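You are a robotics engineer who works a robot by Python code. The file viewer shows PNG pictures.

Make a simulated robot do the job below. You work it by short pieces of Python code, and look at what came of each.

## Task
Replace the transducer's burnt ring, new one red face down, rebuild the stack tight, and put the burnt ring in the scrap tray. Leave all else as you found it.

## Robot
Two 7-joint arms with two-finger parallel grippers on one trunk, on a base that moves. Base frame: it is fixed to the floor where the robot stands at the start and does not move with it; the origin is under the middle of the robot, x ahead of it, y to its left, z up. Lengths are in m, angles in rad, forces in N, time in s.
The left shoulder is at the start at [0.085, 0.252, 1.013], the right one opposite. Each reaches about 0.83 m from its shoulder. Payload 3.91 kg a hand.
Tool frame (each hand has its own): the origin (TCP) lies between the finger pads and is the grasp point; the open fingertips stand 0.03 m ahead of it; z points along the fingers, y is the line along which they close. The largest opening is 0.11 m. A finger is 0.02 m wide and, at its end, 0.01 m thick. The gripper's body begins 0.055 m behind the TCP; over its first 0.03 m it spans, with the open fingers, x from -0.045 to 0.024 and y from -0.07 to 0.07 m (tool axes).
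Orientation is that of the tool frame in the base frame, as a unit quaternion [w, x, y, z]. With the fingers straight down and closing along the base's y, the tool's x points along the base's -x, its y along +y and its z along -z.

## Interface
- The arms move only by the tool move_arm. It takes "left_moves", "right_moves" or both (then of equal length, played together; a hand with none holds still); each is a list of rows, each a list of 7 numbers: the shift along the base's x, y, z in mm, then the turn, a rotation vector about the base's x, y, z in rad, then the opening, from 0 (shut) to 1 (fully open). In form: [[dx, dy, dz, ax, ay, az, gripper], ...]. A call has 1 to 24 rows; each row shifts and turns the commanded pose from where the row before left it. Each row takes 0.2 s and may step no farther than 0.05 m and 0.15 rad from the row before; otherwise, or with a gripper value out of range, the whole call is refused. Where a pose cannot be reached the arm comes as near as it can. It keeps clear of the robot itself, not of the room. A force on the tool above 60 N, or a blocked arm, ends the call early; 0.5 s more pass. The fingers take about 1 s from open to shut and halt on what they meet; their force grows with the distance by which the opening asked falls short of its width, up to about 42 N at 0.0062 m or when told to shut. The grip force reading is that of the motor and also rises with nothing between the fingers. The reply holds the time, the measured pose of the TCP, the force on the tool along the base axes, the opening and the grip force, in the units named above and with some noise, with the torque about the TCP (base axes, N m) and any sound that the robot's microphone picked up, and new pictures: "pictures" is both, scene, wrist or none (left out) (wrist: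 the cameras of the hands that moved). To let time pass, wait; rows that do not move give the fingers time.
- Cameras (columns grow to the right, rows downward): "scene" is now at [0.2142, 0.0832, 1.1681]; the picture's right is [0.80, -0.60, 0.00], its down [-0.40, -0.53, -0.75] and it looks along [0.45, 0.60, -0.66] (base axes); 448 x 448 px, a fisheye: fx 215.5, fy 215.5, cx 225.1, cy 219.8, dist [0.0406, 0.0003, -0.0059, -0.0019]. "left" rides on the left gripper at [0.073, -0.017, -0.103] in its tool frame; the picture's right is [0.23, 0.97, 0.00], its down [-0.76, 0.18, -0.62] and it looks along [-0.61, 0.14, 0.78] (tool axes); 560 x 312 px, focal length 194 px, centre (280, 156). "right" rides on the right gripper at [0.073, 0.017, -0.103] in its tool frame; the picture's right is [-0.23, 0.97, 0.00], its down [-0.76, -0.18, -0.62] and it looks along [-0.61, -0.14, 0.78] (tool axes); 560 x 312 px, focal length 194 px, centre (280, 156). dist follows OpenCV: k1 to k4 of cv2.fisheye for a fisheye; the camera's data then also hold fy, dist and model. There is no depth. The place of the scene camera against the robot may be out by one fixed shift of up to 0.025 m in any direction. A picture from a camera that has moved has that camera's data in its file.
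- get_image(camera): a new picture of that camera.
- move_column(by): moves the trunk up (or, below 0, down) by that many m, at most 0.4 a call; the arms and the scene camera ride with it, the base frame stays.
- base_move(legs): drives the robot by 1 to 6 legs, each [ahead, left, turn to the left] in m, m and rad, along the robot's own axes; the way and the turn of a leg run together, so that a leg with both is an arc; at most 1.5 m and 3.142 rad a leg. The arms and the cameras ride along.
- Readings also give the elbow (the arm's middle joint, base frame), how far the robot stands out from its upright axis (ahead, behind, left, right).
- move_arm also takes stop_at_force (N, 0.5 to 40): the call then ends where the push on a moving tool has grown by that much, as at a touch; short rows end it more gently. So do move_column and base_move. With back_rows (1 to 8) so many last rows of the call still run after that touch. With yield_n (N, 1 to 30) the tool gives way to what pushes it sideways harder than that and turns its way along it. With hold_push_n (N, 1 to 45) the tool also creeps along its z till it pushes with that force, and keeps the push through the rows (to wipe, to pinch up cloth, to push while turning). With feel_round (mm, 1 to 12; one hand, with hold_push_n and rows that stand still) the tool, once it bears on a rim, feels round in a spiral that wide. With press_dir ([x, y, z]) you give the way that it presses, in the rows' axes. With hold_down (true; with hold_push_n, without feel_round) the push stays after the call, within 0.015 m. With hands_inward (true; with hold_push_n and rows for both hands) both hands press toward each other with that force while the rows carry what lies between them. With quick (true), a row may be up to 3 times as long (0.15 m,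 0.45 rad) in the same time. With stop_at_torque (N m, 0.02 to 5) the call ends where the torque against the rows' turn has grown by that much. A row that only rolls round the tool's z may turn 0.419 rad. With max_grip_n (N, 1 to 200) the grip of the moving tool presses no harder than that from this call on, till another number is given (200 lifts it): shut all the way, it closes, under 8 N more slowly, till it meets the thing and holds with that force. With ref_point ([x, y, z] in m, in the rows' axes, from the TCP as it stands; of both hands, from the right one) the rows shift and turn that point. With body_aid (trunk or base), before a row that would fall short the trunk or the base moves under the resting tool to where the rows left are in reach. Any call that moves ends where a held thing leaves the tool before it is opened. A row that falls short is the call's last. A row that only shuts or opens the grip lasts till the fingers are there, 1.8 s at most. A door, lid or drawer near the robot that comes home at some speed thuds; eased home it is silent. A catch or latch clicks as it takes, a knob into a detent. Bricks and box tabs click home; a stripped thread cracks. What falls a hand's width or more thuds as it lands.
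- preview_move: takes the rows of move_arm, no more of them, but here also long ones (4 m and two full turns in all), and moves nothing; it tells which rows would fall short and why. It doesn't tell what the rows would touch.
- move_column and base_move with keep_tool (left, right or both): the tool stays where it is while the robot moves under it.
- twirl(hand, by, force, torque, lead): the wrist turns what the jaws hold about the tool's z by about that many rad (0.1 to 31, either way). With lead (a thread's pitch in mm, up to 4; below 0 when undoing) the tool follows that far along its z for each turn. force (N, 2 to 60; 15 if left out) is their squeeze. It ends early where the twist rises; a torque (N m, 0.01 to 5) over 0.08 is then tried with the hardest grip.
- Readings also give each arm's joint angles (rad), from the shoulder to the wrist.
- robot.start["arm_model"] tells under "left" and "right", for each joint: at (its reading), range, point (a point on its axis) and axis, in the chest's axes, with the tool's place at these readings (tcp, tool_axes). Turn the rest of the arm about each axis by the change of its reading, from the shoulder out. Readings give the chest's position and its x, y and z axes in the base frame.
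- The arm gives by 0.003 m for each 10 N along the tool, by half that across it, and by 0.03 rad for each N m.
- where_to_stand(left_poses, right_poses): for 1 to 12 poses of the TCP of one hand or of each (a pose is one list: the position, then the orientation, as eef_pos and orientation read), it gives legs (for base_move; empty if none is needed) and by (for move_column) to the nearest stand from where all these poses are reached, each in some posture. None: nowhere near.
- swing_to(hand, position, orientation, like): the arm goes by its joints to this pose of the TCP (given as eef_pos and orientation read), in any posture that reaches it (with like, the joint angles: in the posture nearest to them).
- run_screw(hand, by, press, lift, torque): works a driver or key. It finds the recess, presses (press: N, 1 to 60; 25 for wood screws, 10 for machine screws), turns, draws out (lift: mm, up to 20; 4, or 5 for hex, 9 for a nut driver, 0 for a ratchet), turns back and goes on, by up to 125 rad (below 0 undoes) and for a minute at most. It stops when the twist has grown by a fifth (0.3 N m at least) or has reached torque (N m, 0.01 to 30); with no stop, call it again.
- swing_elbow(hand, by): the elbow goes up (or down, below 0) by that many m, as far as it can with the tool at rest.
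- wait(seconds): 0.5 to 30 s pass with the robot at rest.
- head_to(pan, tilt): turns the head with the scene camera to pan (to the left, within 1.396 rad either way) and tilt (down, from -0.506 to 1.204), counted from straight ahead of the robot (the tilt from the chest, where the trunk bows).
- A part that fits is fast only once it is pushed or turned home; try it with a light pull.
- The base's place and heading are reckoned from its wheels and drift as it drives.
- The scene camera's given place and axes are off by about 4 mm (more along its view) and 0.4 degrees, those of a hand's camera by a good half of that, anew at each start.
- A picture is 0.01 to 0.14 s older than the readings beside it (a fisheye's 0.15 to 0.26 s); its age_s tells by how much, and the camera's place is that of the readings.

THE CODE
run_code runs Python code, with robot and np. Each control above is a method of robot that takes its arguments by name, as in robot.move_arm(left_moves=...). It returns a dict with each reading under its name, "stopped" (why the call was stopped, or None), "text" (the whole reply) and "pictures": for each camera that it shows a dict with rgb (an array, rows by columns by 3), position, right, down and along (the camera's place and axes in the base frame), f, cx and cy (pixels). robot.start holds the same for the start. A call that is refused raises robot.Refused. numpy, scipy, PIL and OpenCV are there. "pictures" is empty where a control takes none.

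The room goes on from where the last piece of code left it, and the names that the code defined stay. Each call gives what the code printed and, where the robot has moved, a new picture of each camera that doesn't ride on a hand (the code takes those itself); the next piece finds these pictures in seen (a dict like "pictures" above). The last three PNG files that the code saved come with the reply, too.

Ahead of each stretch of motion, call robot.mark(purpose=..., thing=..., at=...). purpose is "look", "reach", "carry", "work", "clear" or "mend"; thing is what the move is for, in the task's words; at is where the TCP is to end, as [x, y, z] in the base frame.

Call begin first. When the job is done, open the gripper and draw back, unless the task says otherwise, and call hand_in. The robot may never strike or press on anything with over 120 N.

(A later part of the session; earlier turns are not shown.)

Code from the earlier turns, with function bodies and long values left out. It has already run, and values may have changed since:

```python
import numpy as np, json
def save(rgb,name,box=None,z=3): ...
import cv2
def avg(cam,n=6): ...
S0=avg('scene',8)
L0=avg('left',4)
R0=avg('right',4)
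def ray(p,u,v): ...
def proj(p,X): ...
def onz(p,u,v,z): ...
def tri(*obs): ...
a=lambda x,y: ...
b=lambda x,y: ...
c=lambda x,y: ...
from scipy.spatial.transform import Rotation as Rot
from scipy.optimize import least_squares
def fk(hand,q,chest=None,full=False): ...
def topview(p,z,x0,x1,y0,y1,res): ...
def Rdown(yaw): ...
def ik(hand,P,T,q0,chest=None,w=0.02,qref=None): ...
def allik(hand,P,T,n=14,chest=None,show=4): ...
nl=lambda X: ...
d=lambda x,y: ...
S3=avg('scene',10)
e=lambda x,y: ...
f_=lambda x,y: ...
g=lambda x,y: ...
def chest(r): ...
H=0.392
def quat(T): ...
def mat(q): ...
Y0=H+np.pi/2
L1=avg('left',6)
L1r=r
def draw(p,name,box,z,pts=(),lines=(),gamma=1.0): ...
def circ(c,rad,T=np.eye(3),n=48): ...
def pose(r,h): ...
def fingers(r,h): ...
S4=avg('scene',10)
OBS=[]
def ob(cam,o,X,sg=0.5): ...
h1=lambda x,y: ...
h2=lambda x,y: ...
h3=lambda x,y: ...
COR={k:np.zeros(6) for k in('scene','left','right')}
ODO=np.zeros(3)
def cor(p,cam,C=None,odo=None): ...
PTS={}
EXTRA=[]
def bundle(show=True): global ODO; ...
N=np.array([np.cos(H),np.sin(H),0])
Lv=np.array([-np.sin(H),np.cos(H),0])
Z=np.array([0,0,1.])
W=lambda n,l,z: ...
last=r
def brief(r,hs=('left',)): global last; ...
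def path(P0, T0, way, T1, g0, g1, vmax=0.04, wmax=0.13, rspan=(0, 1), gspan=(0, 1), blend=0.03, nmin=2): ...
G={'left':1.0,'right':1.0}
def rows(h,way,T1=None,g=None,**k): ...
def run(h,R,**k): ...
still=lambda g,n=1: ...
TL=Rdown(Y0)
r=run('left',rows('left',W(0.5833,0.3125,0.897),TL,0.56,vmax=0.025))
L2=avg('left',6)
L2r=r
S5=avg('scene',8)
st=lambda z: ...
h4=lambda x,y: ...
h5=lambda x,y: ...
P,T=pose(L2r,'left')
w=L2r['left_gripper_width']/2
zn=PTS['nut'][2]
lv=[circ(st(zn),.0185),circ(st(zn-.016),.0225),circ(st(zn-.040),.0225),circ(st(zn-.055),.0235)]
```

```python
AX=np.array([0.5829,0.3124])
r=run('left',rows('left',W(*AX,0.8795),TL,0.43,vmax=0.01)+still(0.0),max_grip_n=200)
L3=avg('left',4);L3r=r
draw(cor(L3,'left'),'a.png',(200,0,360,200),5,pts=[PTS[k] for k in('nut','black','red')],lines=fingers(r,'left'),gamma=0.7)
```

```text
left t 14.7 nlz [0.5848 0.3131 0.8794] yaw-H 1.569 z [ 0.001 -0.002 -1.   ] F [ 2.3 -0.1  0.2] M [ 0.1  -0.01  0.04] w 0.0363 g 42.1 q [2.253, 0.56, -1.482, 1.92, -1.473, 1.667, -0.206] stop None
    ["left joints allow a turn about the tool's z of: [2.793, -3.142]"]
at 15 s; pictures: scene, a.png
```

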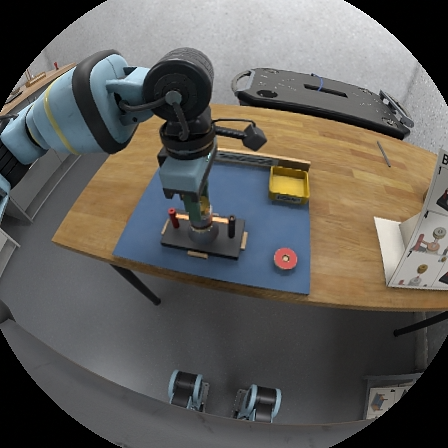

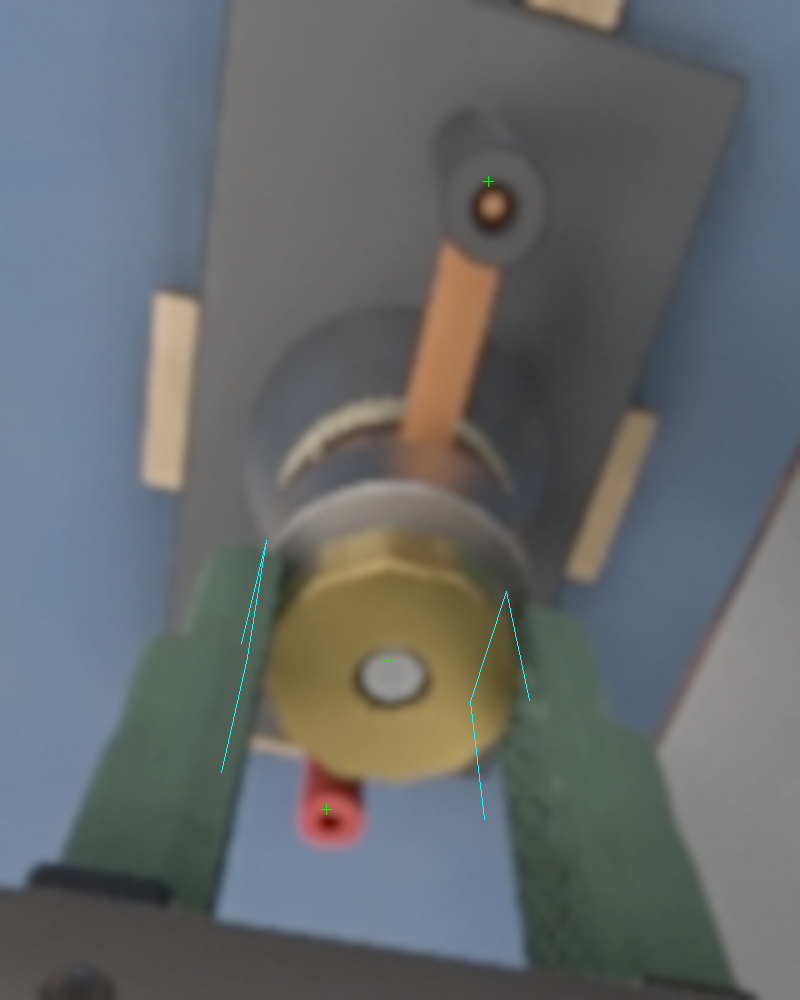

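```python
def camintool(p,r,h):
    P,T=pose(r,h);return T.T@(p['position']-P),T.T@p['along'],T.T@p['right']
for p,rr in((L0,robot.start),(L1,L1r),(L2,L2r),(L3,L3r)): print(camintool(p,rr,'left'))
for i in range(5):
    o=robot.get_image(camera='left');p=o['pictures']['left'];print(p['position'],p['along'],p['right'],p['age_s'],cv2.phaseCorrelate(L3['rgb'][:170,200:360].mean(2),p['rgb'][:170,200:360].mean(2))[0])
print(o['text'],o['taken'])
for p in (L0,L1,L2): print(cv2.phaseCorrelate(L3['rgb'][190:,150:400].mean(2),p['rgb'][190:,150:400].mean(2),cv2.createHanningWindow((250,122),cv2.CV_64F)))
save(np.vstack([p['rgb'][160:,80:480] for p in(L1,L2,L3)]),'a.png',None,2.5)
```

```text
(array([ 0.0739, -0.0159, -0.1015]), array([-0.6073,  0.1428,  0.7815]), array([ 0.2275,  0.9738, -0.0013]))
(array([ 0.0715, -0.0184, -0.1035]), array([-0.6069,  0.143 ,  0.7818]), array([ 0.228 ,  0.9736, -0.0012]))
(array([ 0.0737, -0.0182, -0.103 ]), array([-0.6061,  0.1424,  0.7826]), array([ 0.2259,  0.9742, -0.0024]))
(array([ 0.0719, -0.0149, -0.1037]), array([-0.6081,  0.1417,  0.781 ]), array([0.2282, 0.9735, 0.0011]))
[0.4617 0.4521 0.9832] [-0.3609  0.5078 -0.7822] [-0.8138 -0.581  -0.0018] 0.036 (-0.0009655163512434228, 0.018507559127684203)
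[0.4617 0.4521 0.9832] [-0.3609  0.5078 -0.7822] [-0.8138 -0.581  -0.0018] 0.036 (-3.139080399705563e-05, -0.012519913616714007)
[0.4617 0.4521 0.9832] [-0.3609  0.5078 -0.7822] [-0.8138 -0.581  -0.0018] 0.036 (0.015751904735282096, -0.020945971511437733)
[0.4617 0.4521 0.9832] [-0.3609  0.5078 -0.7822] [-0.8138 -0.581  -0.0018] 0.036 (-0.029564951926744243, 0.003911032306191942)
[0.4617 0.4521 0.9832] [-0.3609  0.5078 -0.7822] [-0.8138 -0.581  -0.0018] 0.036 (-0.027648131356144745, -0.005795593030555324)
taken 
((0.005481054743711411, 0.5283791122087109), 0.8875542317784831)
((-0.004956327486297596, 0.5110101996331551), 0.9006107250492145)
((0.04234058491279313, 0.4735713572424771), 0.9011594799350177)
at 15 s; pictures: a.png
```

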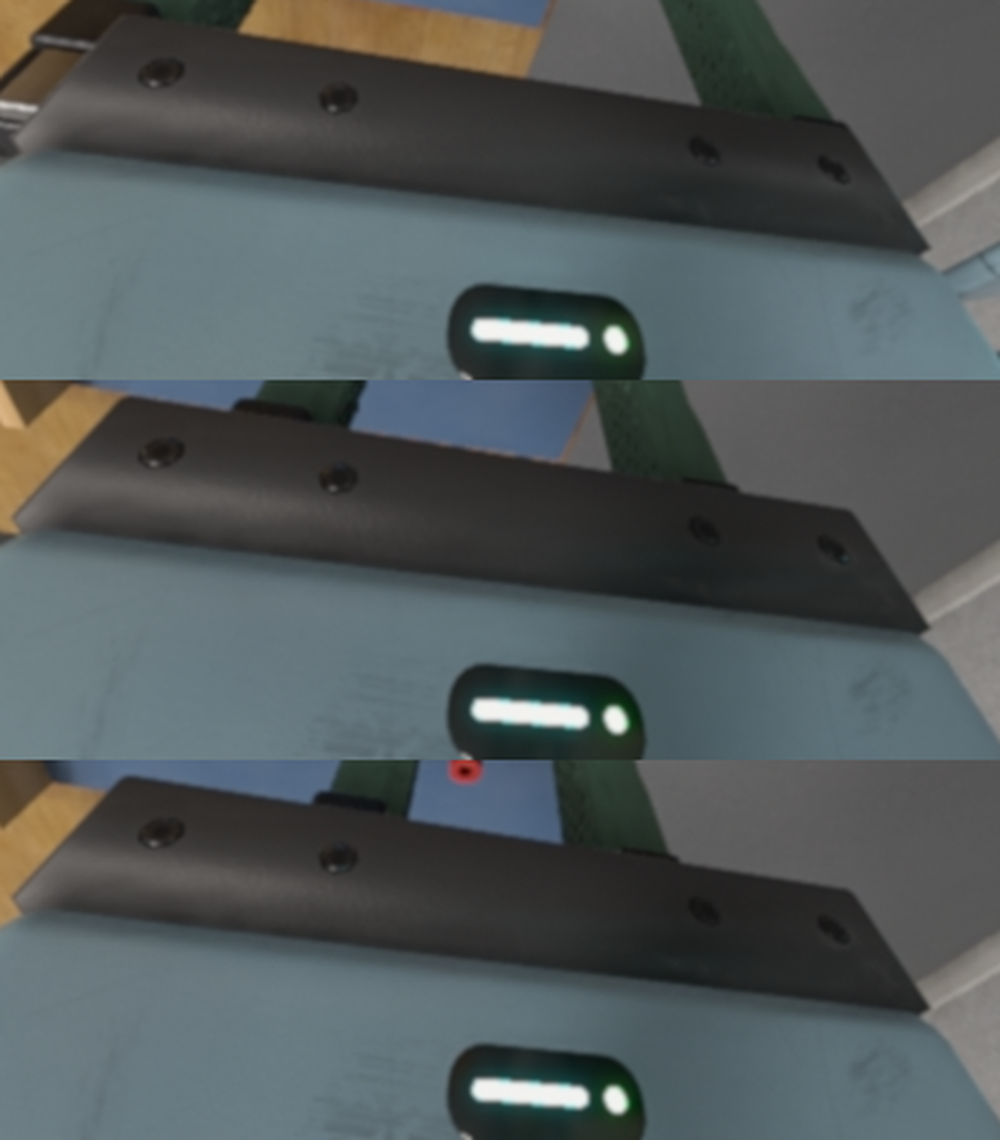

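```python
for p,rr in((L0,robot.start),(L1,L1r),(L2,L2r),(L3,L3r)):
    Pf,Tf=fk('left',rr['left_joint angles'],chest(rr));P,T=pose(rr,'left')
    print(nl(P),nl(Pf),nl(p['position']-T@[.073,-.017,-.103]),Tf.T@(p['position']-Pf),rr['chest position'])
CT={'left':(np.array([.073,-.017,-.103]),np.array([[0.2275,0.9738,-0.001],[-0.7613,0.177,-0.6238],[-0.607,0.1425,0.7817]]).T)}
P,T=pose(robot.start,'right');CT['right']=(np.array([.073,.017,-.103]),T.T@np.stack([R0['right'],R0['down'],R0['along']],1))
for k in CT: CT[k]=(CT[k][0],Rot.from_matrix(CT[k][1]).as_matrix())
def bytcp(p,r,h):
    P,T=pose(r,h);A=T@CT[h][1];q=dict(p);q.update(position=P+T@CT[h][0],right=A[:,0],down=A[:,1],along=A[:,2],given=p.get('given',p['position']));return q
h6=lambda x,y:(L3,200+x/5,y/5)
for nm,z,oo in [('clN',.767,[h2(648,585),h4(719,558),h6(612,496)]),('clF',.767,[h2(91,445),h4(221,438),h6(170,391)]),('plNR',.774,[h2(781,55),h4(864,89),h6(749,78)]),('black',.836,[h2(457,182),h4(581,220),h6(493,205)]),('nut',.861,[h2(351,724),h4(473,740),h6(392,677)])]:
    print(nm)
    for o,rr in zip(oo,(L1r,L2r,L3r)): print('  given',nl(onz(*o,z)),'tcp',nl(onz(bytcp(o[0],rr,'left'),o[1],o[2],z)))
```

```text
[0.4199 0.483  0.9916] [0.4191 0.4839 0.9908] [0.4195 0.4844 0.9901] [ 0.073  -0.0163 -0.1022] [0.0686, 0.0005, 1.0243]
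[0.5732 0.3109 0.9546] [0.5746 0.3106 0.9546] [0.5746 0.3124 0.9551] [ 0.0714 -0.0168 -0.1034] [0.0892, 0.255, 1.0241]
[0.5831 0.3135 0.8972] [0.585  0.3119 0.8966] [0.5843 0.3128 0.8972] [ 0.0721 -0.0164 -0.1036] [0.0891, 0.255, 1.0241]
[0.5848 0.3131 0.8794] [0.5846 0.3116 0.8792] [0.5827 0.3143 0.8801] [ 0.0703 -0.0151 -0.1039] [0.0894, 0.255, 1.0241]
clN
  given [0.5347 0.3151 0.767 ] tcp [0.5335 0.3137 0.767 ]
  given [0.5336 0.3137 0.767 ] tcp [0.5325 0.3147 0.767 ]
  given [0.5321 0.3163 0.767 ] tcp [0.5341 0.3147 0.767 ]
clF
  given [0.6355 0.3151 0.767 ] tcp [0.6341 0.3136 0.767 ]
  given [0.6345 0.313  0.767 ] tcp [0.6335 0.3142 0.767 ]
  given [0.6336 0.3158 0.767 ] tcp [0.6352 0.314  0.767 ]
plNR
  given [0.5407 0.2368 0.774 ] tcp [0.5394 0.2354 0.774 ]
  given [0.5396 0.2354 0.774 ] tcp [0.5387 0.2364 0.774 ]
  given [0.5381 0.237  0.774 ] tcp [0.54   0.2356 0.774 ]
black
  given [0.5852 0.2579 0.836 ] tcp [0.5838 0.2565 0.836 ]
  given [0.5845 0.2563 0.836 ] tcp [0.5834 0.2572 0.836 ]
  given [0.5831 0.2585 0.836 ] tcp [0.5851 0.2571 0.836 ]
nut
  given [0.5852 0.3164 0.861 ] tcp [0.5839 0.3148 0.861 ]
  given [0.5845 0.3149 0.861 ] tcp [0.5833 0.3159 0.861 ]
  given [0.5832 0.3175 0.861 ] tcp [0.5852 0.3157 0.861 ]
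at 15 s; pictures: none, as the robot has not moved
```

```python
CMD={'left':[W(0.5834,0.3120,0.8797),TL.copy()],'right':list(pose(last,'right'))}
def rows(h,way,T1=None,g=None,**k):
    P,T=CMD[h]
    if np.ndim(way)==1: way=[way]
    return path(P,T,way,T if T1 is None else T1,G[h],G[h] if g is None else g,**k)
def adv(h,R,r):
    if r['stopped']: CMD[h]=list(pose(r,h))
    else:
        for x in R: CMD[h]=[CMD[h][0]+np.array(x[:3])/1000,Rot.from_rotvec(x[3:6]).as_matrix()@CMD[h][1]]
    G[h]=R[-1][6];print('    cmd',h,nl(CMD[h][0]))
def run(h,R,**k):
    for i in range(0,len(R),24):
        r=robot.move_arm(**{h+'_moves':R[i:i+24]},**k);brief(r,(h,));adv(h,R[i:i+24],r)
        if r['stopped']:break
    return r
def atpose(p,P,T,h):
    A=T@CT[h][1];q=dict(p);q.update(position=P+T@CT[h][0],right=A[:,0],down=A[:,1],along=A[:,2],P=P.copy(),T=T.copy(),given=p.get('given',p['position']));return q
def snap(h,n=5):
    p=avg(h,n);q=atpose(p,CMD[h][0],pose(last,h)[1],h);q['r']=last
    print('    by given cam',nl(p['position']-q['T']@CT[h][0]));return q
robot.mark(purpose='work',thing='stack nut',at=list(CMD['left'][0]))
r=run('left',[[0,0,0,0,0,0.025,0]]*2,stop_at_torque=1.5)
r=run('left',[[0,0,0.01,0,0,0.05,0]]*2,stop_at_torque=1.5)
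```

```text
left t 15.4 nlz [0.5848 0.3131 0.8794] yaw-H 1.611 z [ 0.002 -0.003 -1.   ] F [0.4 2.3 1. ] M [ 0.03 -0.02 -0.1 ] w 0.0363 g 42.3 q [2.253, 0.559, -1.484, 1.918, -1.473, 1.667, -0.166] stop None
    ["left joints allow a turn about the tool's z of: [2.793, -3.142]"]
    cmd left [0.5834 0.312  0.8797]
left t 16.2 nlz [0.5847 0.3132 0.8795] yaw-H 1.714 z [ 0.002 -0.003 -1.   ] F [2.9 3.1 0.3] M [-0.04 -0.02 -0.08] w 0.0363 g 42.0 q [2.253, 0.559, -1.484, 1.92, -1.473, 1.667, -0.059] stop None
    ["left joints allow a turn about the tool's z of: [2.967, -3.316]"]
    cmd left [0.5834 0.312  0.8797]
at 16 s; pictures: scene
```

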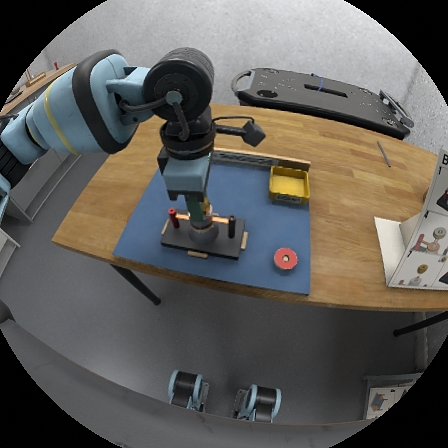

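```python
L4=snap('left');S6=avg('scene',6)
L3c=atpose(L3,W(0.5834,0.3120,0.8797),pose(L3r,'left')[1],'left')
def tv(p,z,cn,cl,hn,hl,res):
    ns=np.arange(cn+hn,cn-hn,-res)-res/2;ls=np.arange(cl+hl,cl-hl,-res)-res/2
    Lg,Ng=np.meshgrid(ls,ns);X=np.outer(Ng.ravel(),N)+np.outer(Lg.ravel(),Lv)+z*Z
    uv=proj(p,X)-0.5
    return cv2.remap(p['rgb'],uv[:,0].reshape(Lg.shape).astype(np.float32),uv[:,1].reshape(Lg.shape).astype(np.float32),cv2.INTER_CUBIC)
save(np.vstack([tv(p,.772,.583,.31,.06,.10,.00025) for p in(L3c,L4)]),'a.png',None,1)
save(np.hstack([p['rgb'][190:270,150:260] for p in(S3,S6)]),'b.png',None,6)
```

```text
by given cam [0.5841 0.3118 0.8804]
at 16 s; pictures: a.png, b.png
```

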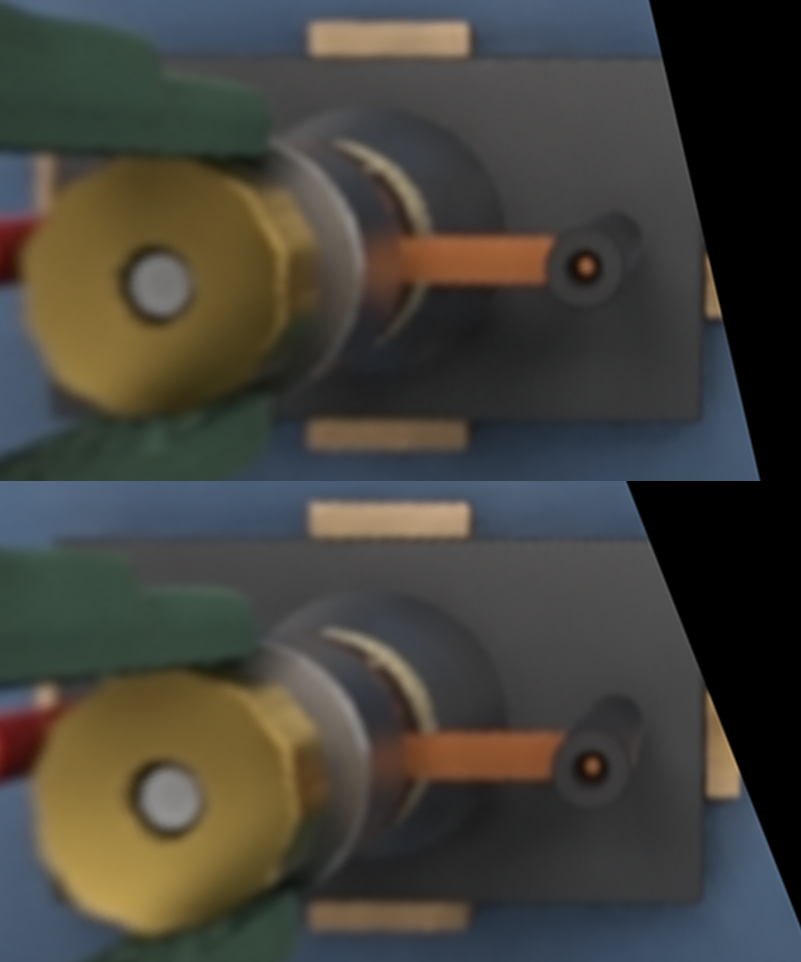

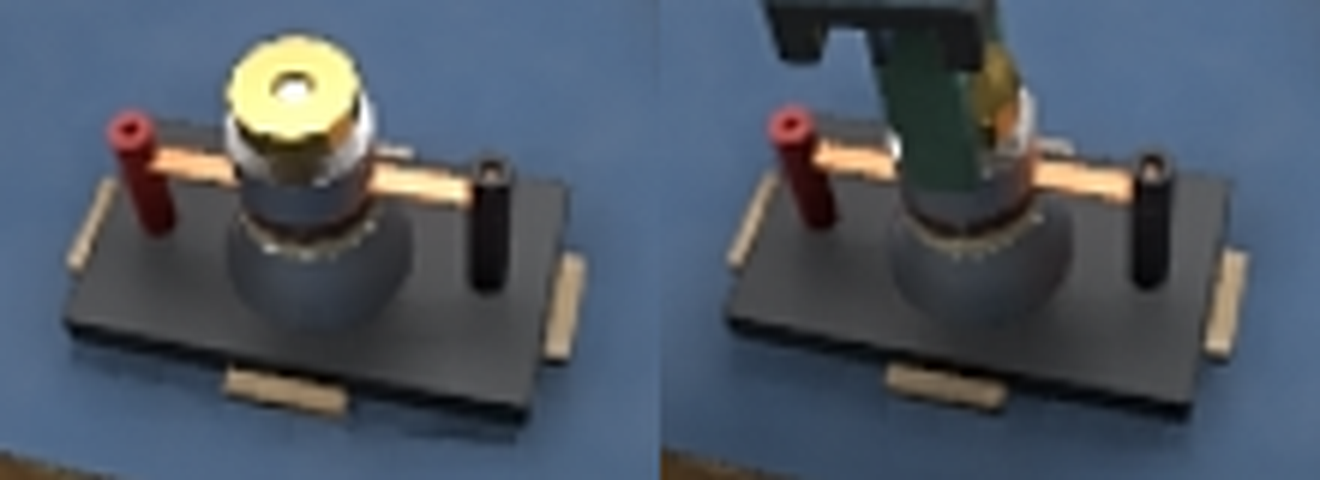

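```python
def turnrows(ang,pitch,g=0,step=0.36):
    n=int(np.ceil(abs(ang)/step))+1
    v=np.ones(n);v[0]=v[-1]=.5;v/=v.sum()
    return [[0,0,pitch*ang*x/(2*np.pi),0,0,ang*x,g] for x in v]
r=run('left',turnrows(np.pi/2-0.15,1.5)+still(0,3))
L5=snap('left')
r=run('left',turnrows(np.pi/2-0.1,1.5)+still(0,3))
L6=snap('left')
draw(L5,'a.png',(130,0,430,200),4.5,gamma=0.7);draw(L6,'b.png',(200,0,360,200),5,gamma=0.7)
```

```text
left t 17.9 nlz [0.5829 0.3127 0.8791] yaw-H 3.14 z [ 0.001  0.004 -1.   ] F [3.2 0.2 0.1] M [-0.05 -0.08 -0.05] w 0.0363 g 42.3 q [2.283, 0.559, -1.532, 1.918, -1.457, 1.63, 1.361] stop None
    ['left_mean force: [2.91, 1.5, 0.56]', 'right_mean force: [-0.25, -0.39, -0.13]', "left joints allow a turn about the tool's z of: [4.363, -1.571]"]
    cmd left [0.5834 0.312  0.8801]
    by given cam [0.5835 0.3134 0.88  ]
left t 20.2 nlz [0.5833 0.3124 0.8795] yaw-H -1.669 z [-0.001  0.002 -1.   ] F [-0.4  0.2 -0.1] M [0.22 0.17 0.02] w 0.0363 g 42.2 q [2.358, 0.557, -1.604, 1.915, -1.408, 1.58, 2.824] stop None
    ['left_mean force: [-0.21, 0.34, -0.07]', 'right_mean force: [0.16, -0.23, -0.04]', "left joints allow a turn about the tool's z of: [5.76, -0.175]"]
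    cmd left [0.5834 0.312  0.8804]
    by given cam [0.5835 0.313  0.8799]
at 20 s; pictures: scene, a.png, b.png
```

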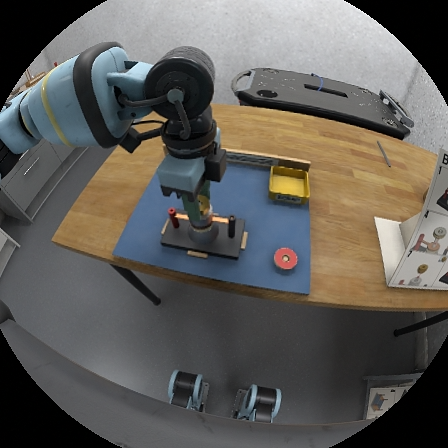

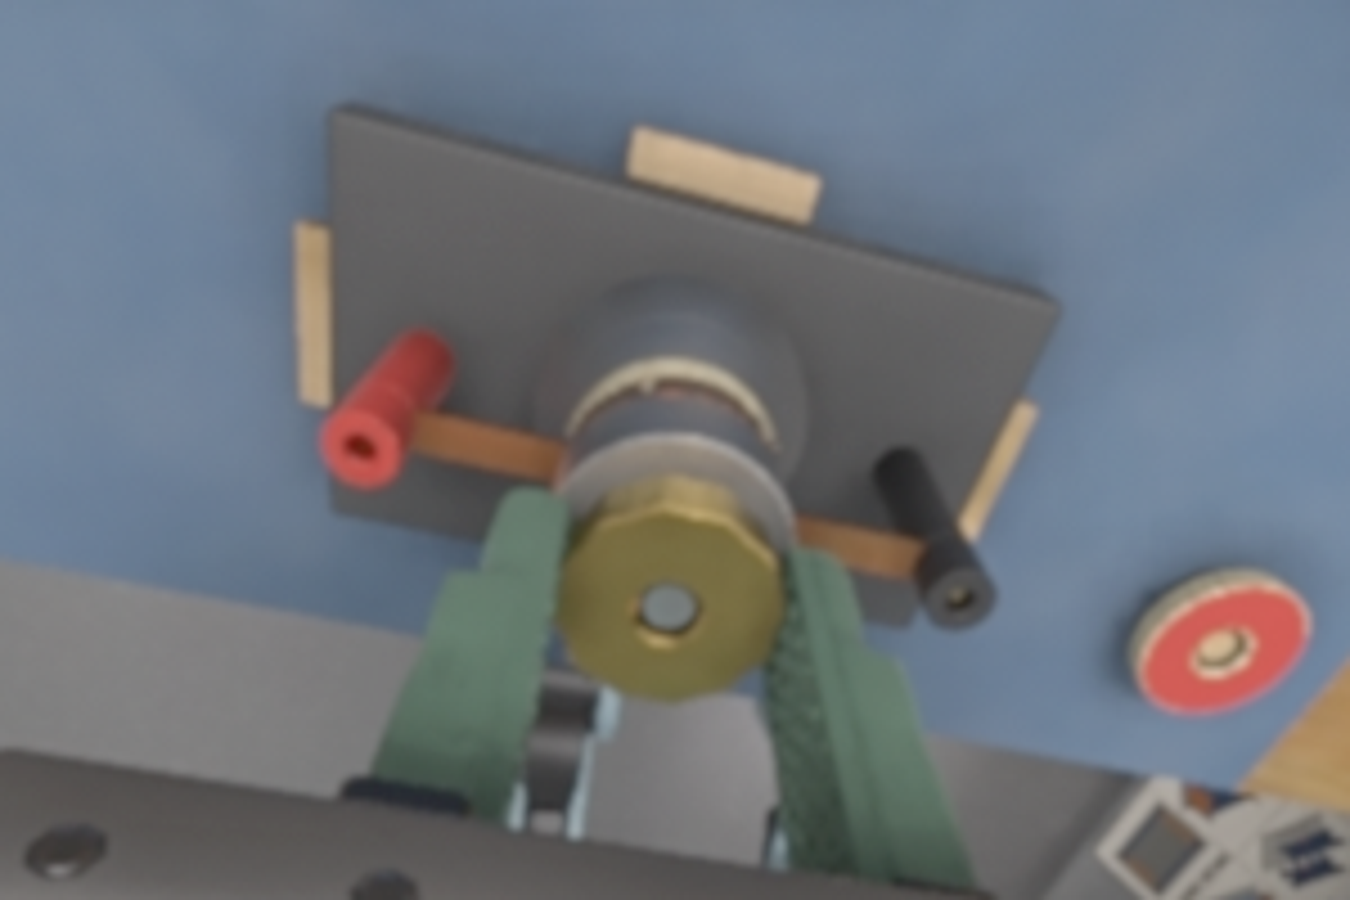

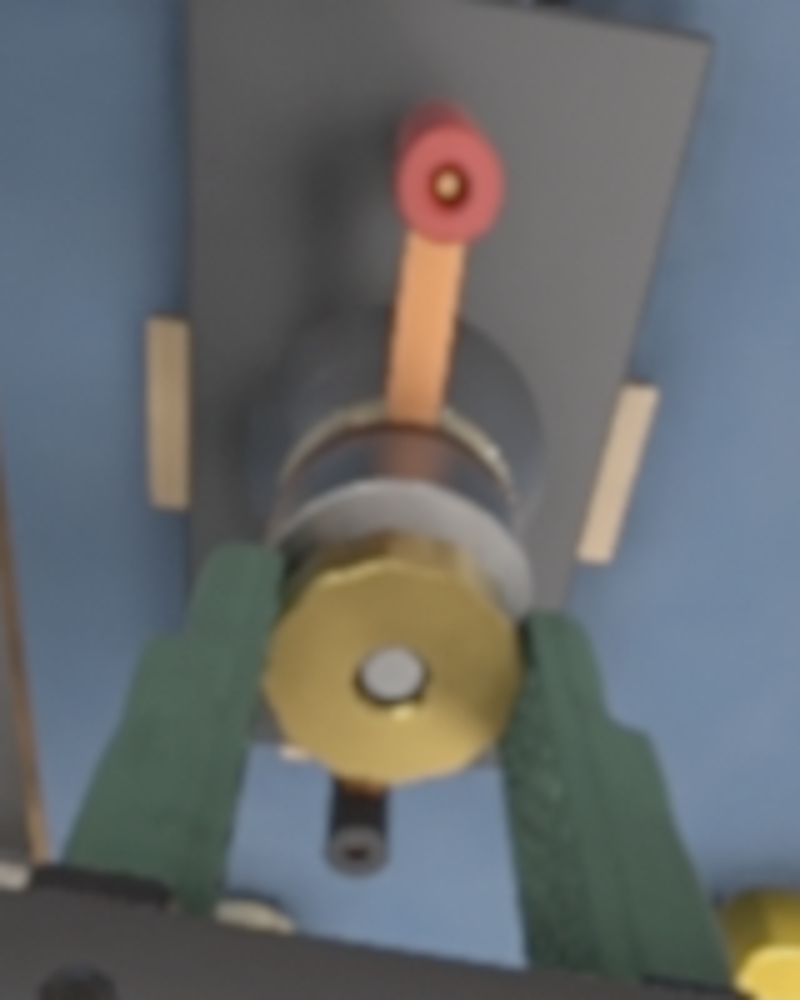

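```python
r=robot.twirl(hand='left',by=-31,force=15,torque=0.5,lead=-1.5)
brief(r)
CMD['left']=list(pose(r,'left'))
L7=snap('left');draw(L7,'a.png',(130,0,430,200),4,gamma=0.7)
S7=avg('scene',6);draw(S7,'b.png',(150,160,260,270),8,gamma=0.7)
```

```text
left t 86.2 nlz [0.5839 0.3109 0.8862] yaw-H -1.831 z [ 0.     0.018 -1.   ] F [-0.4  0.1 -0.5] M [0.03 0.03 0.  ] w 0.0557 g 0.1 q [2.053, 0.499, -1.216, 1.904, -1.588, 1.899, 2.691] stop None
    ['left_mean force: [-0.55, 0.19, -0.67]', 'right_mean force: [0.06, -0.02, -0.34]', 'fingers rolled: -24.958', 'strokes: 9']
    by given cam [0.5836 0.3109 0.8866]
at 86 s; pictures: scene, a.png, b.png
```

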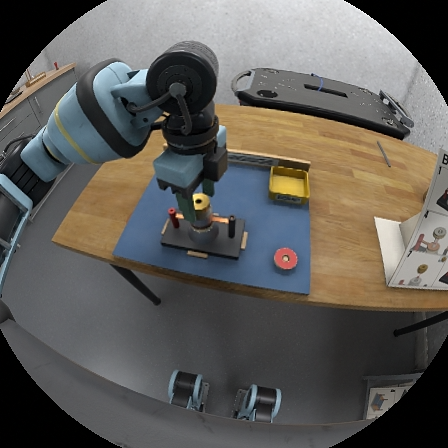

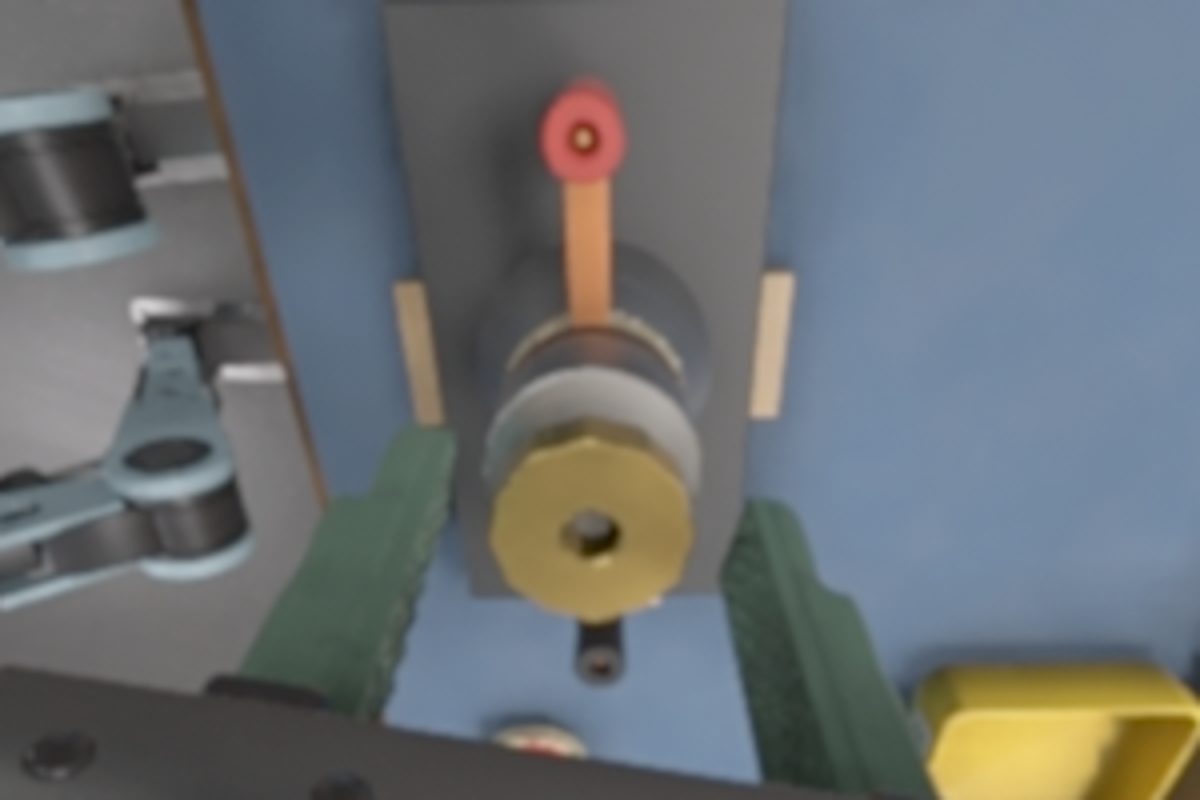

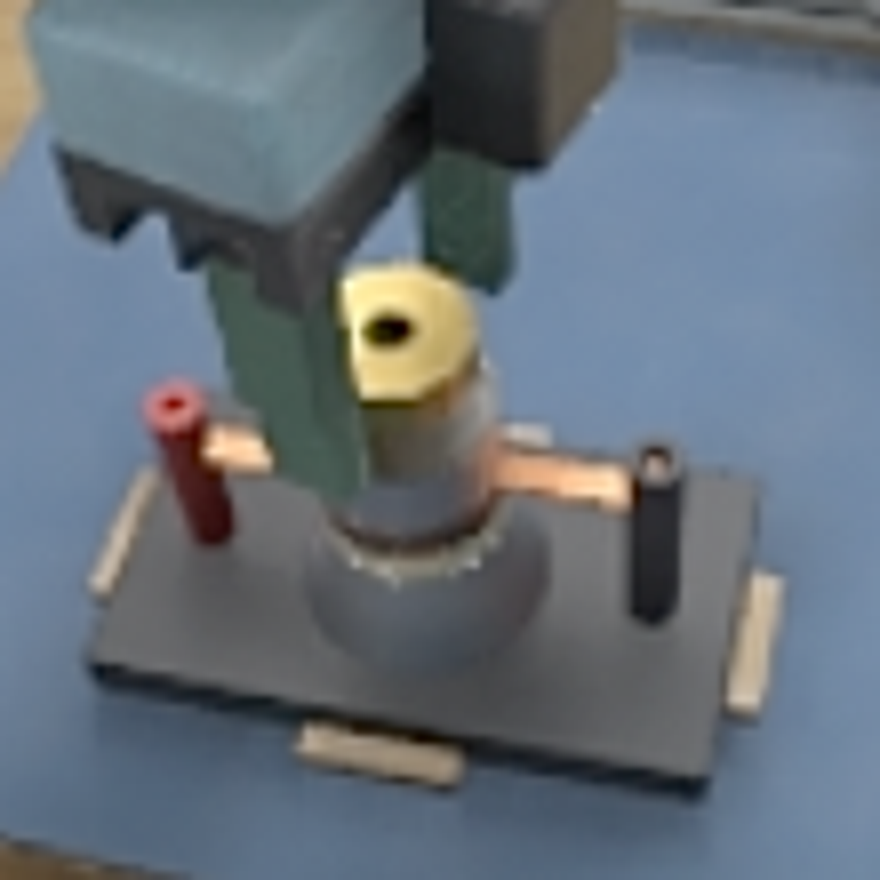

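```python
L1c=atpose(L1,W(0.5735,0.3115,0.955),pose(L1r,'left')[1],'left');L2c=atpose(L2,W(0.5836,0.3131,0.8974),pose(L2r,'left')[1],'left')
for i,o in enumerate(OBS):
    cam,p,u,v,X,sg=o
    for old,new,rr,sp in((L1,L1c,L1r,S4),(L2,L2c,L2r,S5)):
        if (p is old or p is sp) and not isinstance(X,str): X=X-pose(rr,'left')[0]+new['P']
        if p is old: p=new
    OBS[i]=(cam,p,u,v,X,sg)
h6=lambda x,y:(L3c,200+x/5,y/5);h7=lambda x,y:(L5,130+x/4.5,y/4.5);h8=lambda x,y:(L6,200+x/5,y/5)
for n,o in[('nut',h6(392,677)),('black',h6(493,205)),('red',h6(330,822)),('plNR',h6(749,78)),('clN',h6(612,496)),
  ('nut5',h7(667,612)),('black',h7(958,598)),('red',h7(360,447)),('plNL',h7(333,513)),('plFR',h7(1060,310)),('ring',h7(1222,651)),('plNR',h7(911,628)),('matNR',h7(1243,792)),
  ('nut6',h8(392,677)),('black',h8(356,851)),('red',h8(449,185))]: ob('left',o,n,.6)
EXTRA+= [lambda p:(p['nut5']-p['nut']-Z*.0004)/.0002, lambda p:(p['nut6']-p['nut']-Z*.0007)/.0002,lambda p:(nl(p['nut'])[:2]-[.5836,.3121])/.0003,
  lambda p:np.array([p['plNL'][2]-p['plNR'][2],p['plFR'][2]-p['plNR'][2],p['matNL'][2]-p['matNR'][2]])/.0003]
PTS['nut5']=PTS['nut'].copy();PTS['nut6']=PTS['nut'].copy()
bundle()
print('nut now',nl(onz(cor(L7,'left'),130+590/4,535/4,PTS['nut'][2]+.0067)),nl(tri((cor(L7,'left'),130+590/4,535/4),(cor(S7,'scene'),150+390/8,160+328/8))[0]))
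```

```text
{'scene': array([ 0.0022, -0.0107,  0.0089, -0.0043, -0.0021, -0.0004]), 'left': array([ 0.0006, -0.0009,  0.0016,  0.0096,  0.0025,  0.0013]), 'right': array([-0.,  0.,  0.,  0.,  0., -0.])} [-0.0006 -0.002  -0.0026]
black [0.4418 0.4583 0.8365] nl [0.5834 0.2548 0.8365] sd [0.0003 0.0004 0.001 ]
clL [0.3868 0.5924 0.764 ] nl [0.5838 0.3997 0.764 ] sd [0.0008 0.0016 0.0029]
clN [0.374  0.4909 0.7678] nl [0.5332 0.3108 0.7678] sd [0.0007 0.0006 0.0019]
matNL [0.2678 0.6443 0.76  ] nl [0.4936 0.4931 0.76  ] sd [0.0014 0.0016 0.0017]
matNR [0.423  0.2688 0.76  ] nl [0.4936 0.0868 0.76  ] sd [0.0012 0.002  0.0017]
nut [0.4199 0.5115 0.8619] nl [0.5835 0.3122 0.8619] sd [0.0002 0.0002 0.001 ]
nut5 [0.4199 0.5115 0.8623] nl [0.5835 0.3122 0.8623] sd [0.0002 0.0003 0.001 ]
nut6 [0.4199 0.5115 0.8626] nl [0.5835 0.3123 0.8626] sd [0.0002 0.0003 0.001 ]
plFR [0.4901 0.4548 0.7747] nl [0.6267 0.2331 0.7747] sd [0.0007 0.0009 0.0014]
plNL [0.3492 0.567  0.7746] nl [0.5393 0.3906 0.7746] sd [0.0007 0.0007 0.0014]
plNR [0.4093 0.4215 0.7747] nl [0.5393 0.2332 0.7747] sd [0.0005 0.0007 0.0014]
red [0.3982 0.5649 0.8277] nl [0.5838 0.3699 0.8277] sd [0.0003 0.0004 0.0011]
ring [0.457  0.3432 0.7754] nl [0.5534 0.1426 0.7754] sd [0.0009 0.0015 0.0016]
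big res [('left', 'fix', array([0.2, 2.8])), ('left', 'plNR', array([ 0.2, -2.3])), ('left', 'fix', array([ 0.6, -1.7])), ('scene', 'fix', array([-0.9,  1.6])), ('left', 'plNR', array([-1.9,  1.2]))]
nut now [0.5833 0.3132 0.8686] [0.5839 0.3127 0.8691]
at 86 s; pictures: none, as the robot has not moved
```

```python
AX=np.array([0.5835,0.3121])
CMD['left'][0]=W(0.5840,0.3104,0.8864)
def yawof(T): return float(np.arctan2(-T[1,0],-T[0,0]))
def backrows(ang,P1,g):
    # pure roll rows, then the last rows also straighten and centre
    P,T=CMD['left'];T1=Rdown(yawof(T)+ang);out=[]
    a1=ang-np.sign(ang)*0.12
    for x in turnrows(a1,0,g,0.38): out.append([0,0,0,*(-T[:,2]*x[5]),g])
    Tm=Rot.from_rotvec(-T[:,2]*a1).as_matrix()@T
    out.append([*((P1-P)*1000),*Rot.from_matrix(T1@Tm.T).as_rotvec(),g])
    return out
R=backrows(-5.236,W(*AX,0.8865),0.44)
print(robot.preview_move(left_moves=R)['text'])
r=run('left',R+still(0),max_grip_n=20)
if not r['stopped']:
    r=run('left',turnrows(5.236,1.5,0,0.38)+[[0,0,0.9,0,0,0,0]]+still(0,3))
L8=snap('left');draw(L8,'a.png',(130,0,430,200),4,gamma=0.7)
```

```text
every row is in reach
left t 90.9 nlz [0.5824 0.3131 0.8862] yaw-H -0.784 z [ 0.002 -0.001 -1.   ] F [-0.9 -0.8  0.3] M [-0.01  0.    0.  ] w 0.0364 g 16.6 q [2.192, 0.552, -1.388, 1.918, -1.501, 1.745, -2.552] stop None
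    ["left joints allow a turn about the tool's z of: [0.349, -5.585]"]
    cmd left [0.5835 0.3121 0.8865]
left t 94.8 nlz [0.5844 0.3134 0.8868] yaw-H -1.828 z [-0.002 -0.005 -1.   ] F [0.2 0.4 0.7] M [-0.02 -0.   -0.02] w 0.0364 g 21.0 q [2.354, 0.562, -1.578, 1.913, -1.403, 1.599, 2.665] stop None
    ['left_mean force: [0.38, -0.71, -0.12]', 'right_mean force: [0.06, -0.47, -0.19]', "left joints allow a turn about the tool's z of: [5.585, -0.349]"]
    cmd left [0.5835 0.3121 0.8887]
    by given cam [0.5836 0.3136 0.8875]
at 95 s; pictures: scene, a.png
```

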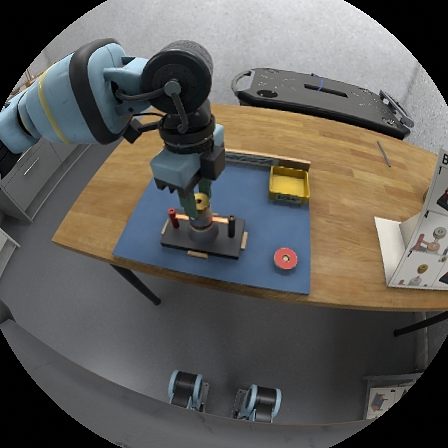

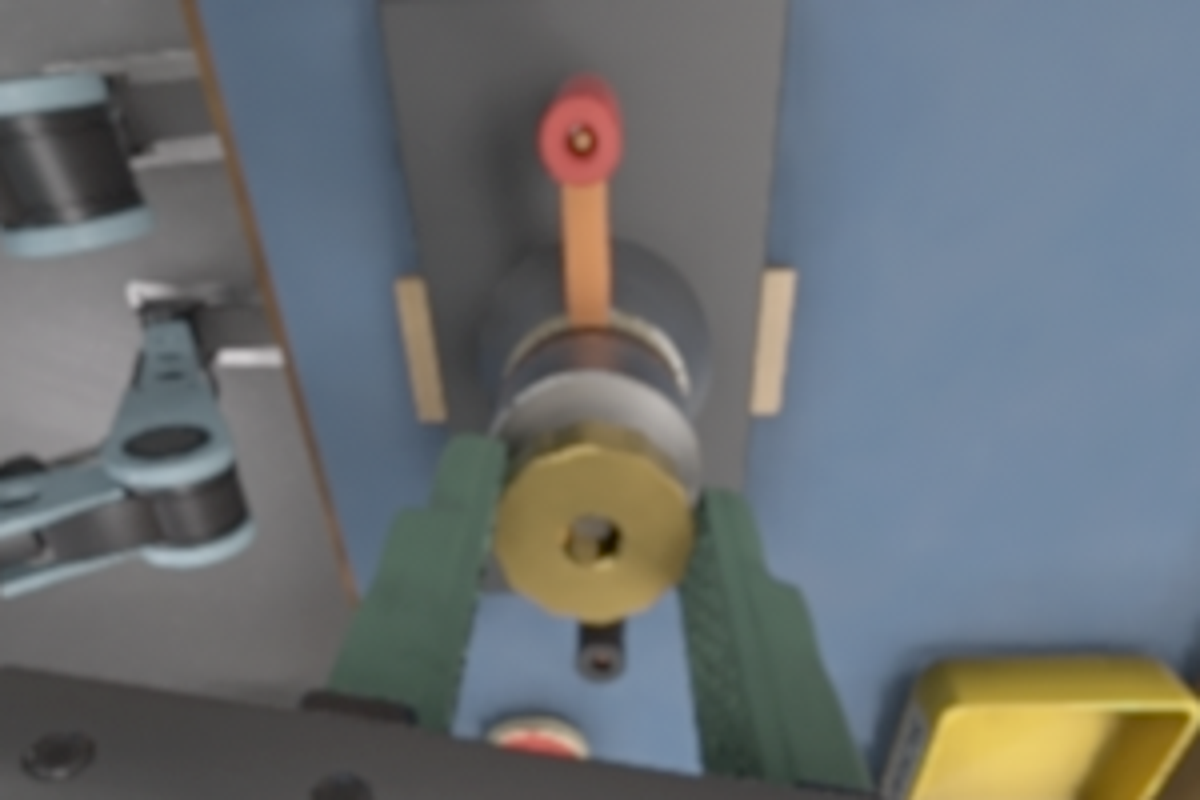

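```python
r=run('left',[[0,0,0.7,0,0,0,0]]*3+still(0,3),stop_at_force=4)
```

```text
left t 96.2 nlz [0.5854 0.3135 0.8899] yaw-H -1.828 z [-0.002 -0.005 -1.   ] F [ 0.3 -0.7 -1.5] M [ 0.   -0.04 -0.02] w 0.0364 g 20.9 q [2.358, 0.562, -1.574, 1.911, -1.398, 1.602, 2.665] stop None
    ['left_mean force: [-0.08, 0.15, -1.37]', 'right_mean force: [-0.07, 0.24, -0.15]', "left joints allow a turn about the tool's z of: [5.585, -0.349]"]
    cmd left [0.5835 0.3121 0.8908]
at 96 s; pictures: scene
```

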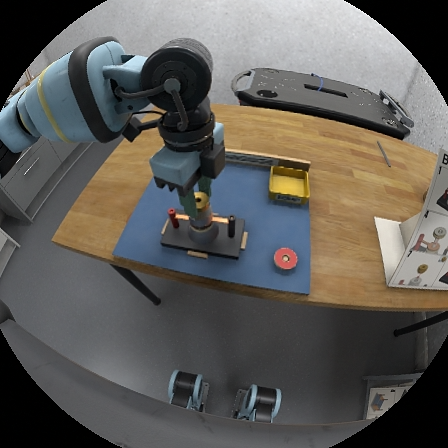

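```python
L9=snap('left')
robot.mark(purpose='carry',thing='stack nut',at=list(W(0.70,0.44,0.795)))
r=run('left',[[0,0,1,0,0,0,0]]*2+[[0,0,2,0,0,0,0]]*2+[[0,0,3,0,0,0,0]]*2+still(0,2),stop_at_force=3.5)
L10=snap('left');draw(L10,'a.png',(130,0,430,200),4,gamma=0.7)
S8=avg('scene',6);draw(S8,'b.png',(150,160,260,270),8,gamma=0.7)
```

```text
by given cam [0.5837 0.3138 0.8899]
left t 98.0 nlz [0.5834 0.3146 0.9013] yaw-H -1.828 z [-0.002 -0.005 -1.   ] F [ 0.2 -0.5 -1.1] M [-0.01  0.    0.03] w 0.0364 g 20.0 q [2.393, 0.562, -1.58, 1.904, -1.367, 1.606, 2.658] stop None
    ['left_mean force: [-0.03, 0.01, -1.47]', 'right_mean force: [-0.15, 0.02, -0.1]', "left joints allow a turn about the tool's z of: [5.585, -0.349]"]
    cmd left [0.5835 0.3121 0.9028]
    by given cam [0.5831 0.314  0.9028]
at 98 s; pictures: scene, a.png, b.png
```

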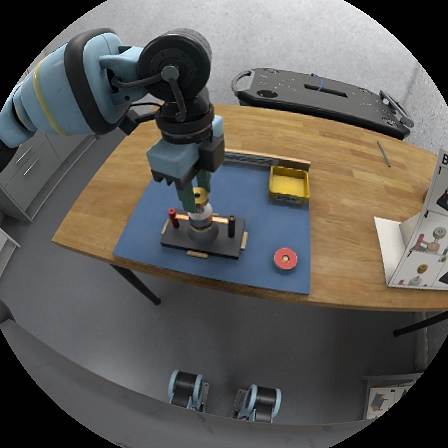

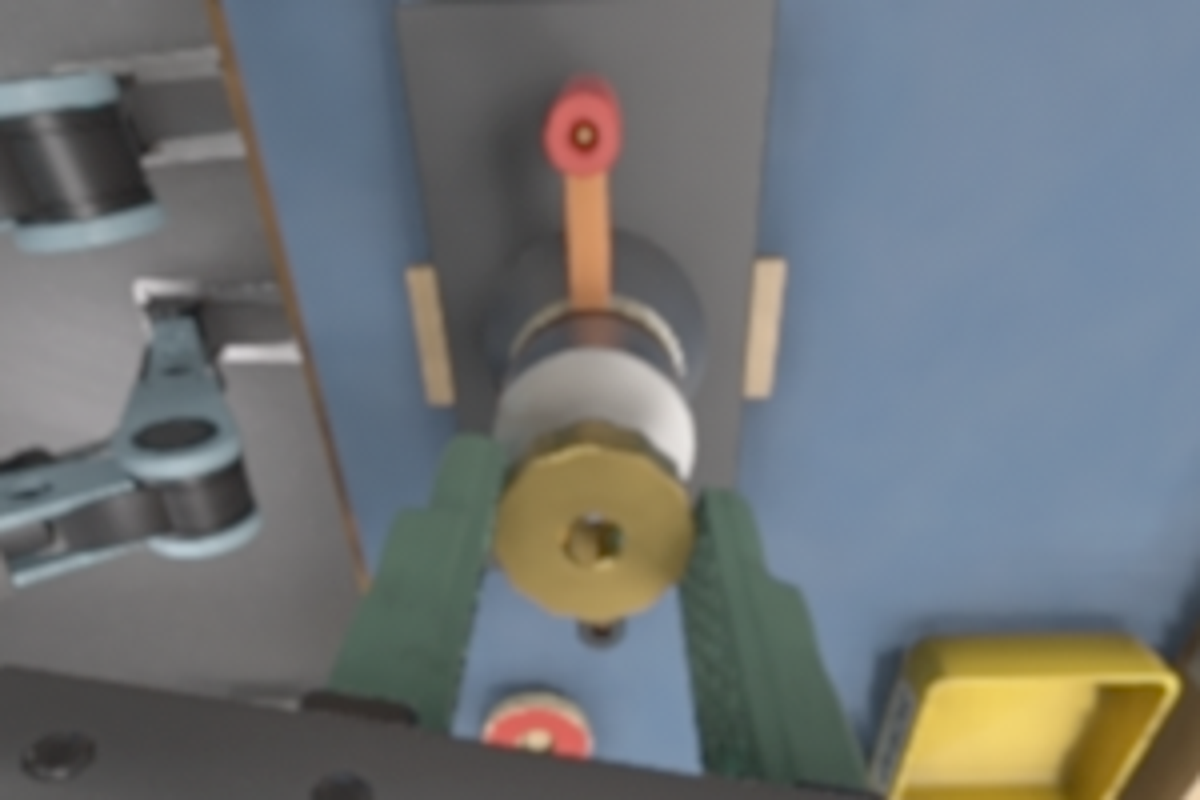

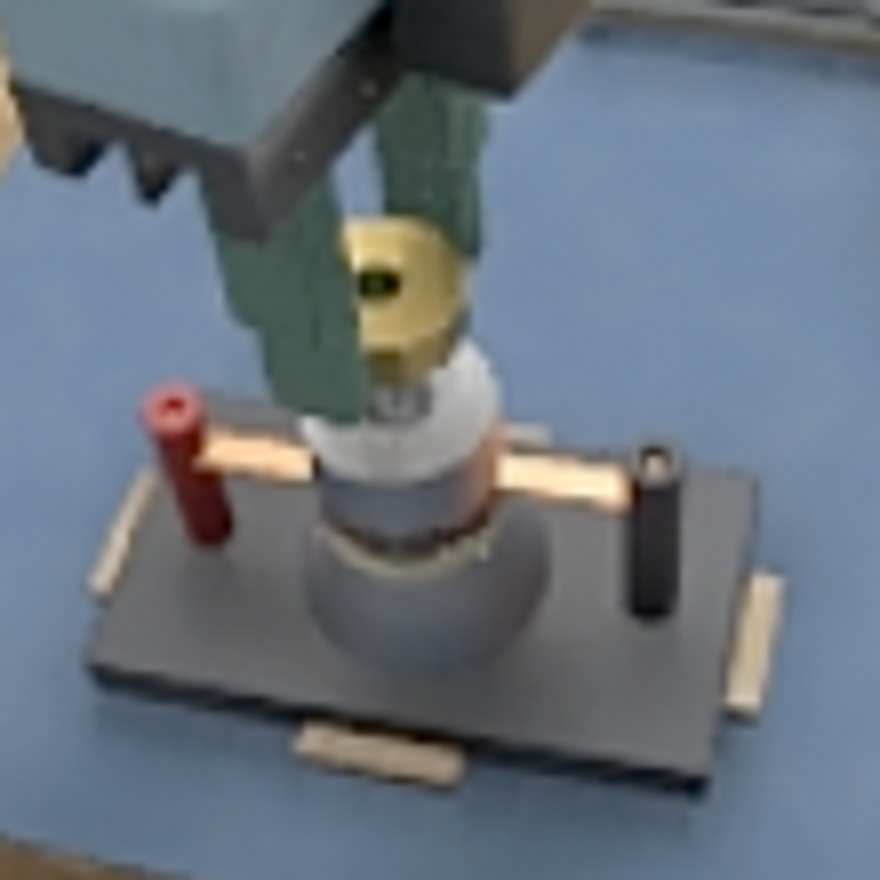

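```python
CMD['left'][0]=CMD['left'][0]+W(0.0002,0.0012,-0.0003)
NUT=np.array([0.70,0.44])
r=run('left',rows('left',[W(*AX,0.925),W(*NUT,0.90),W(*NUT,0.801)],Rdown(H+np.pi),rspan=(0.04,0.92),vmax=0.035,wmax=0.145))
r=run('left',[[0,0,-1.5,0,0,0,0]]*9,stop_at_force=3)
L11=snap('left');draw(L11,'a.png',(130,0,430,200),4,gamma=0.7)
```

```text
left t 101.0 nlz [0.6995 0.4412 0.8002] yaw-H -3.135 z [-0.004  0.003 -1.   ] F [ 0.4 -0.4 -1.4] M [-0.01 -0.03  0.01] w 0.0364 g 20.3 q [2.164, 0.696, -1.607, 1.518, -1.581, 1.525, 0.827] stop None
    ["left joints allow a turn about the tool's z of: [3.84, -2.094]"]
    cmd left [0.7   0.44  0.801]
left t 102.4 nlz [0.6995 0.4397 0.7974] yaw-H -3.135 z [-0.002  0.002 -1.   ] F [-0.9  0.6  0.7] M [-0.02 -0.02  0.  ] w 0.0364 g 20.2 q [2.157, 0.695, -1.609, 1.52, -1.587, 1.52, 0.833] stop stopped in row 5 (left hand): the force on the tool changed by as much as was asked; the commanded pose now lies on the row's line, as far along as the tool got
    ["left joints allow a turn about the tool's z of: [3.84, -2.094]", "stopped in row 5 (left hand): the force on the tool changed by as much as was asked; the commanded pose now lies on the row's line, as far along as the tool got"]
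    cmd left [0.6995 0.4397 0.7974]
    by given cam [0.6996 0.4415 0.7979]
at 102 s; pictures: scene, a.png
```

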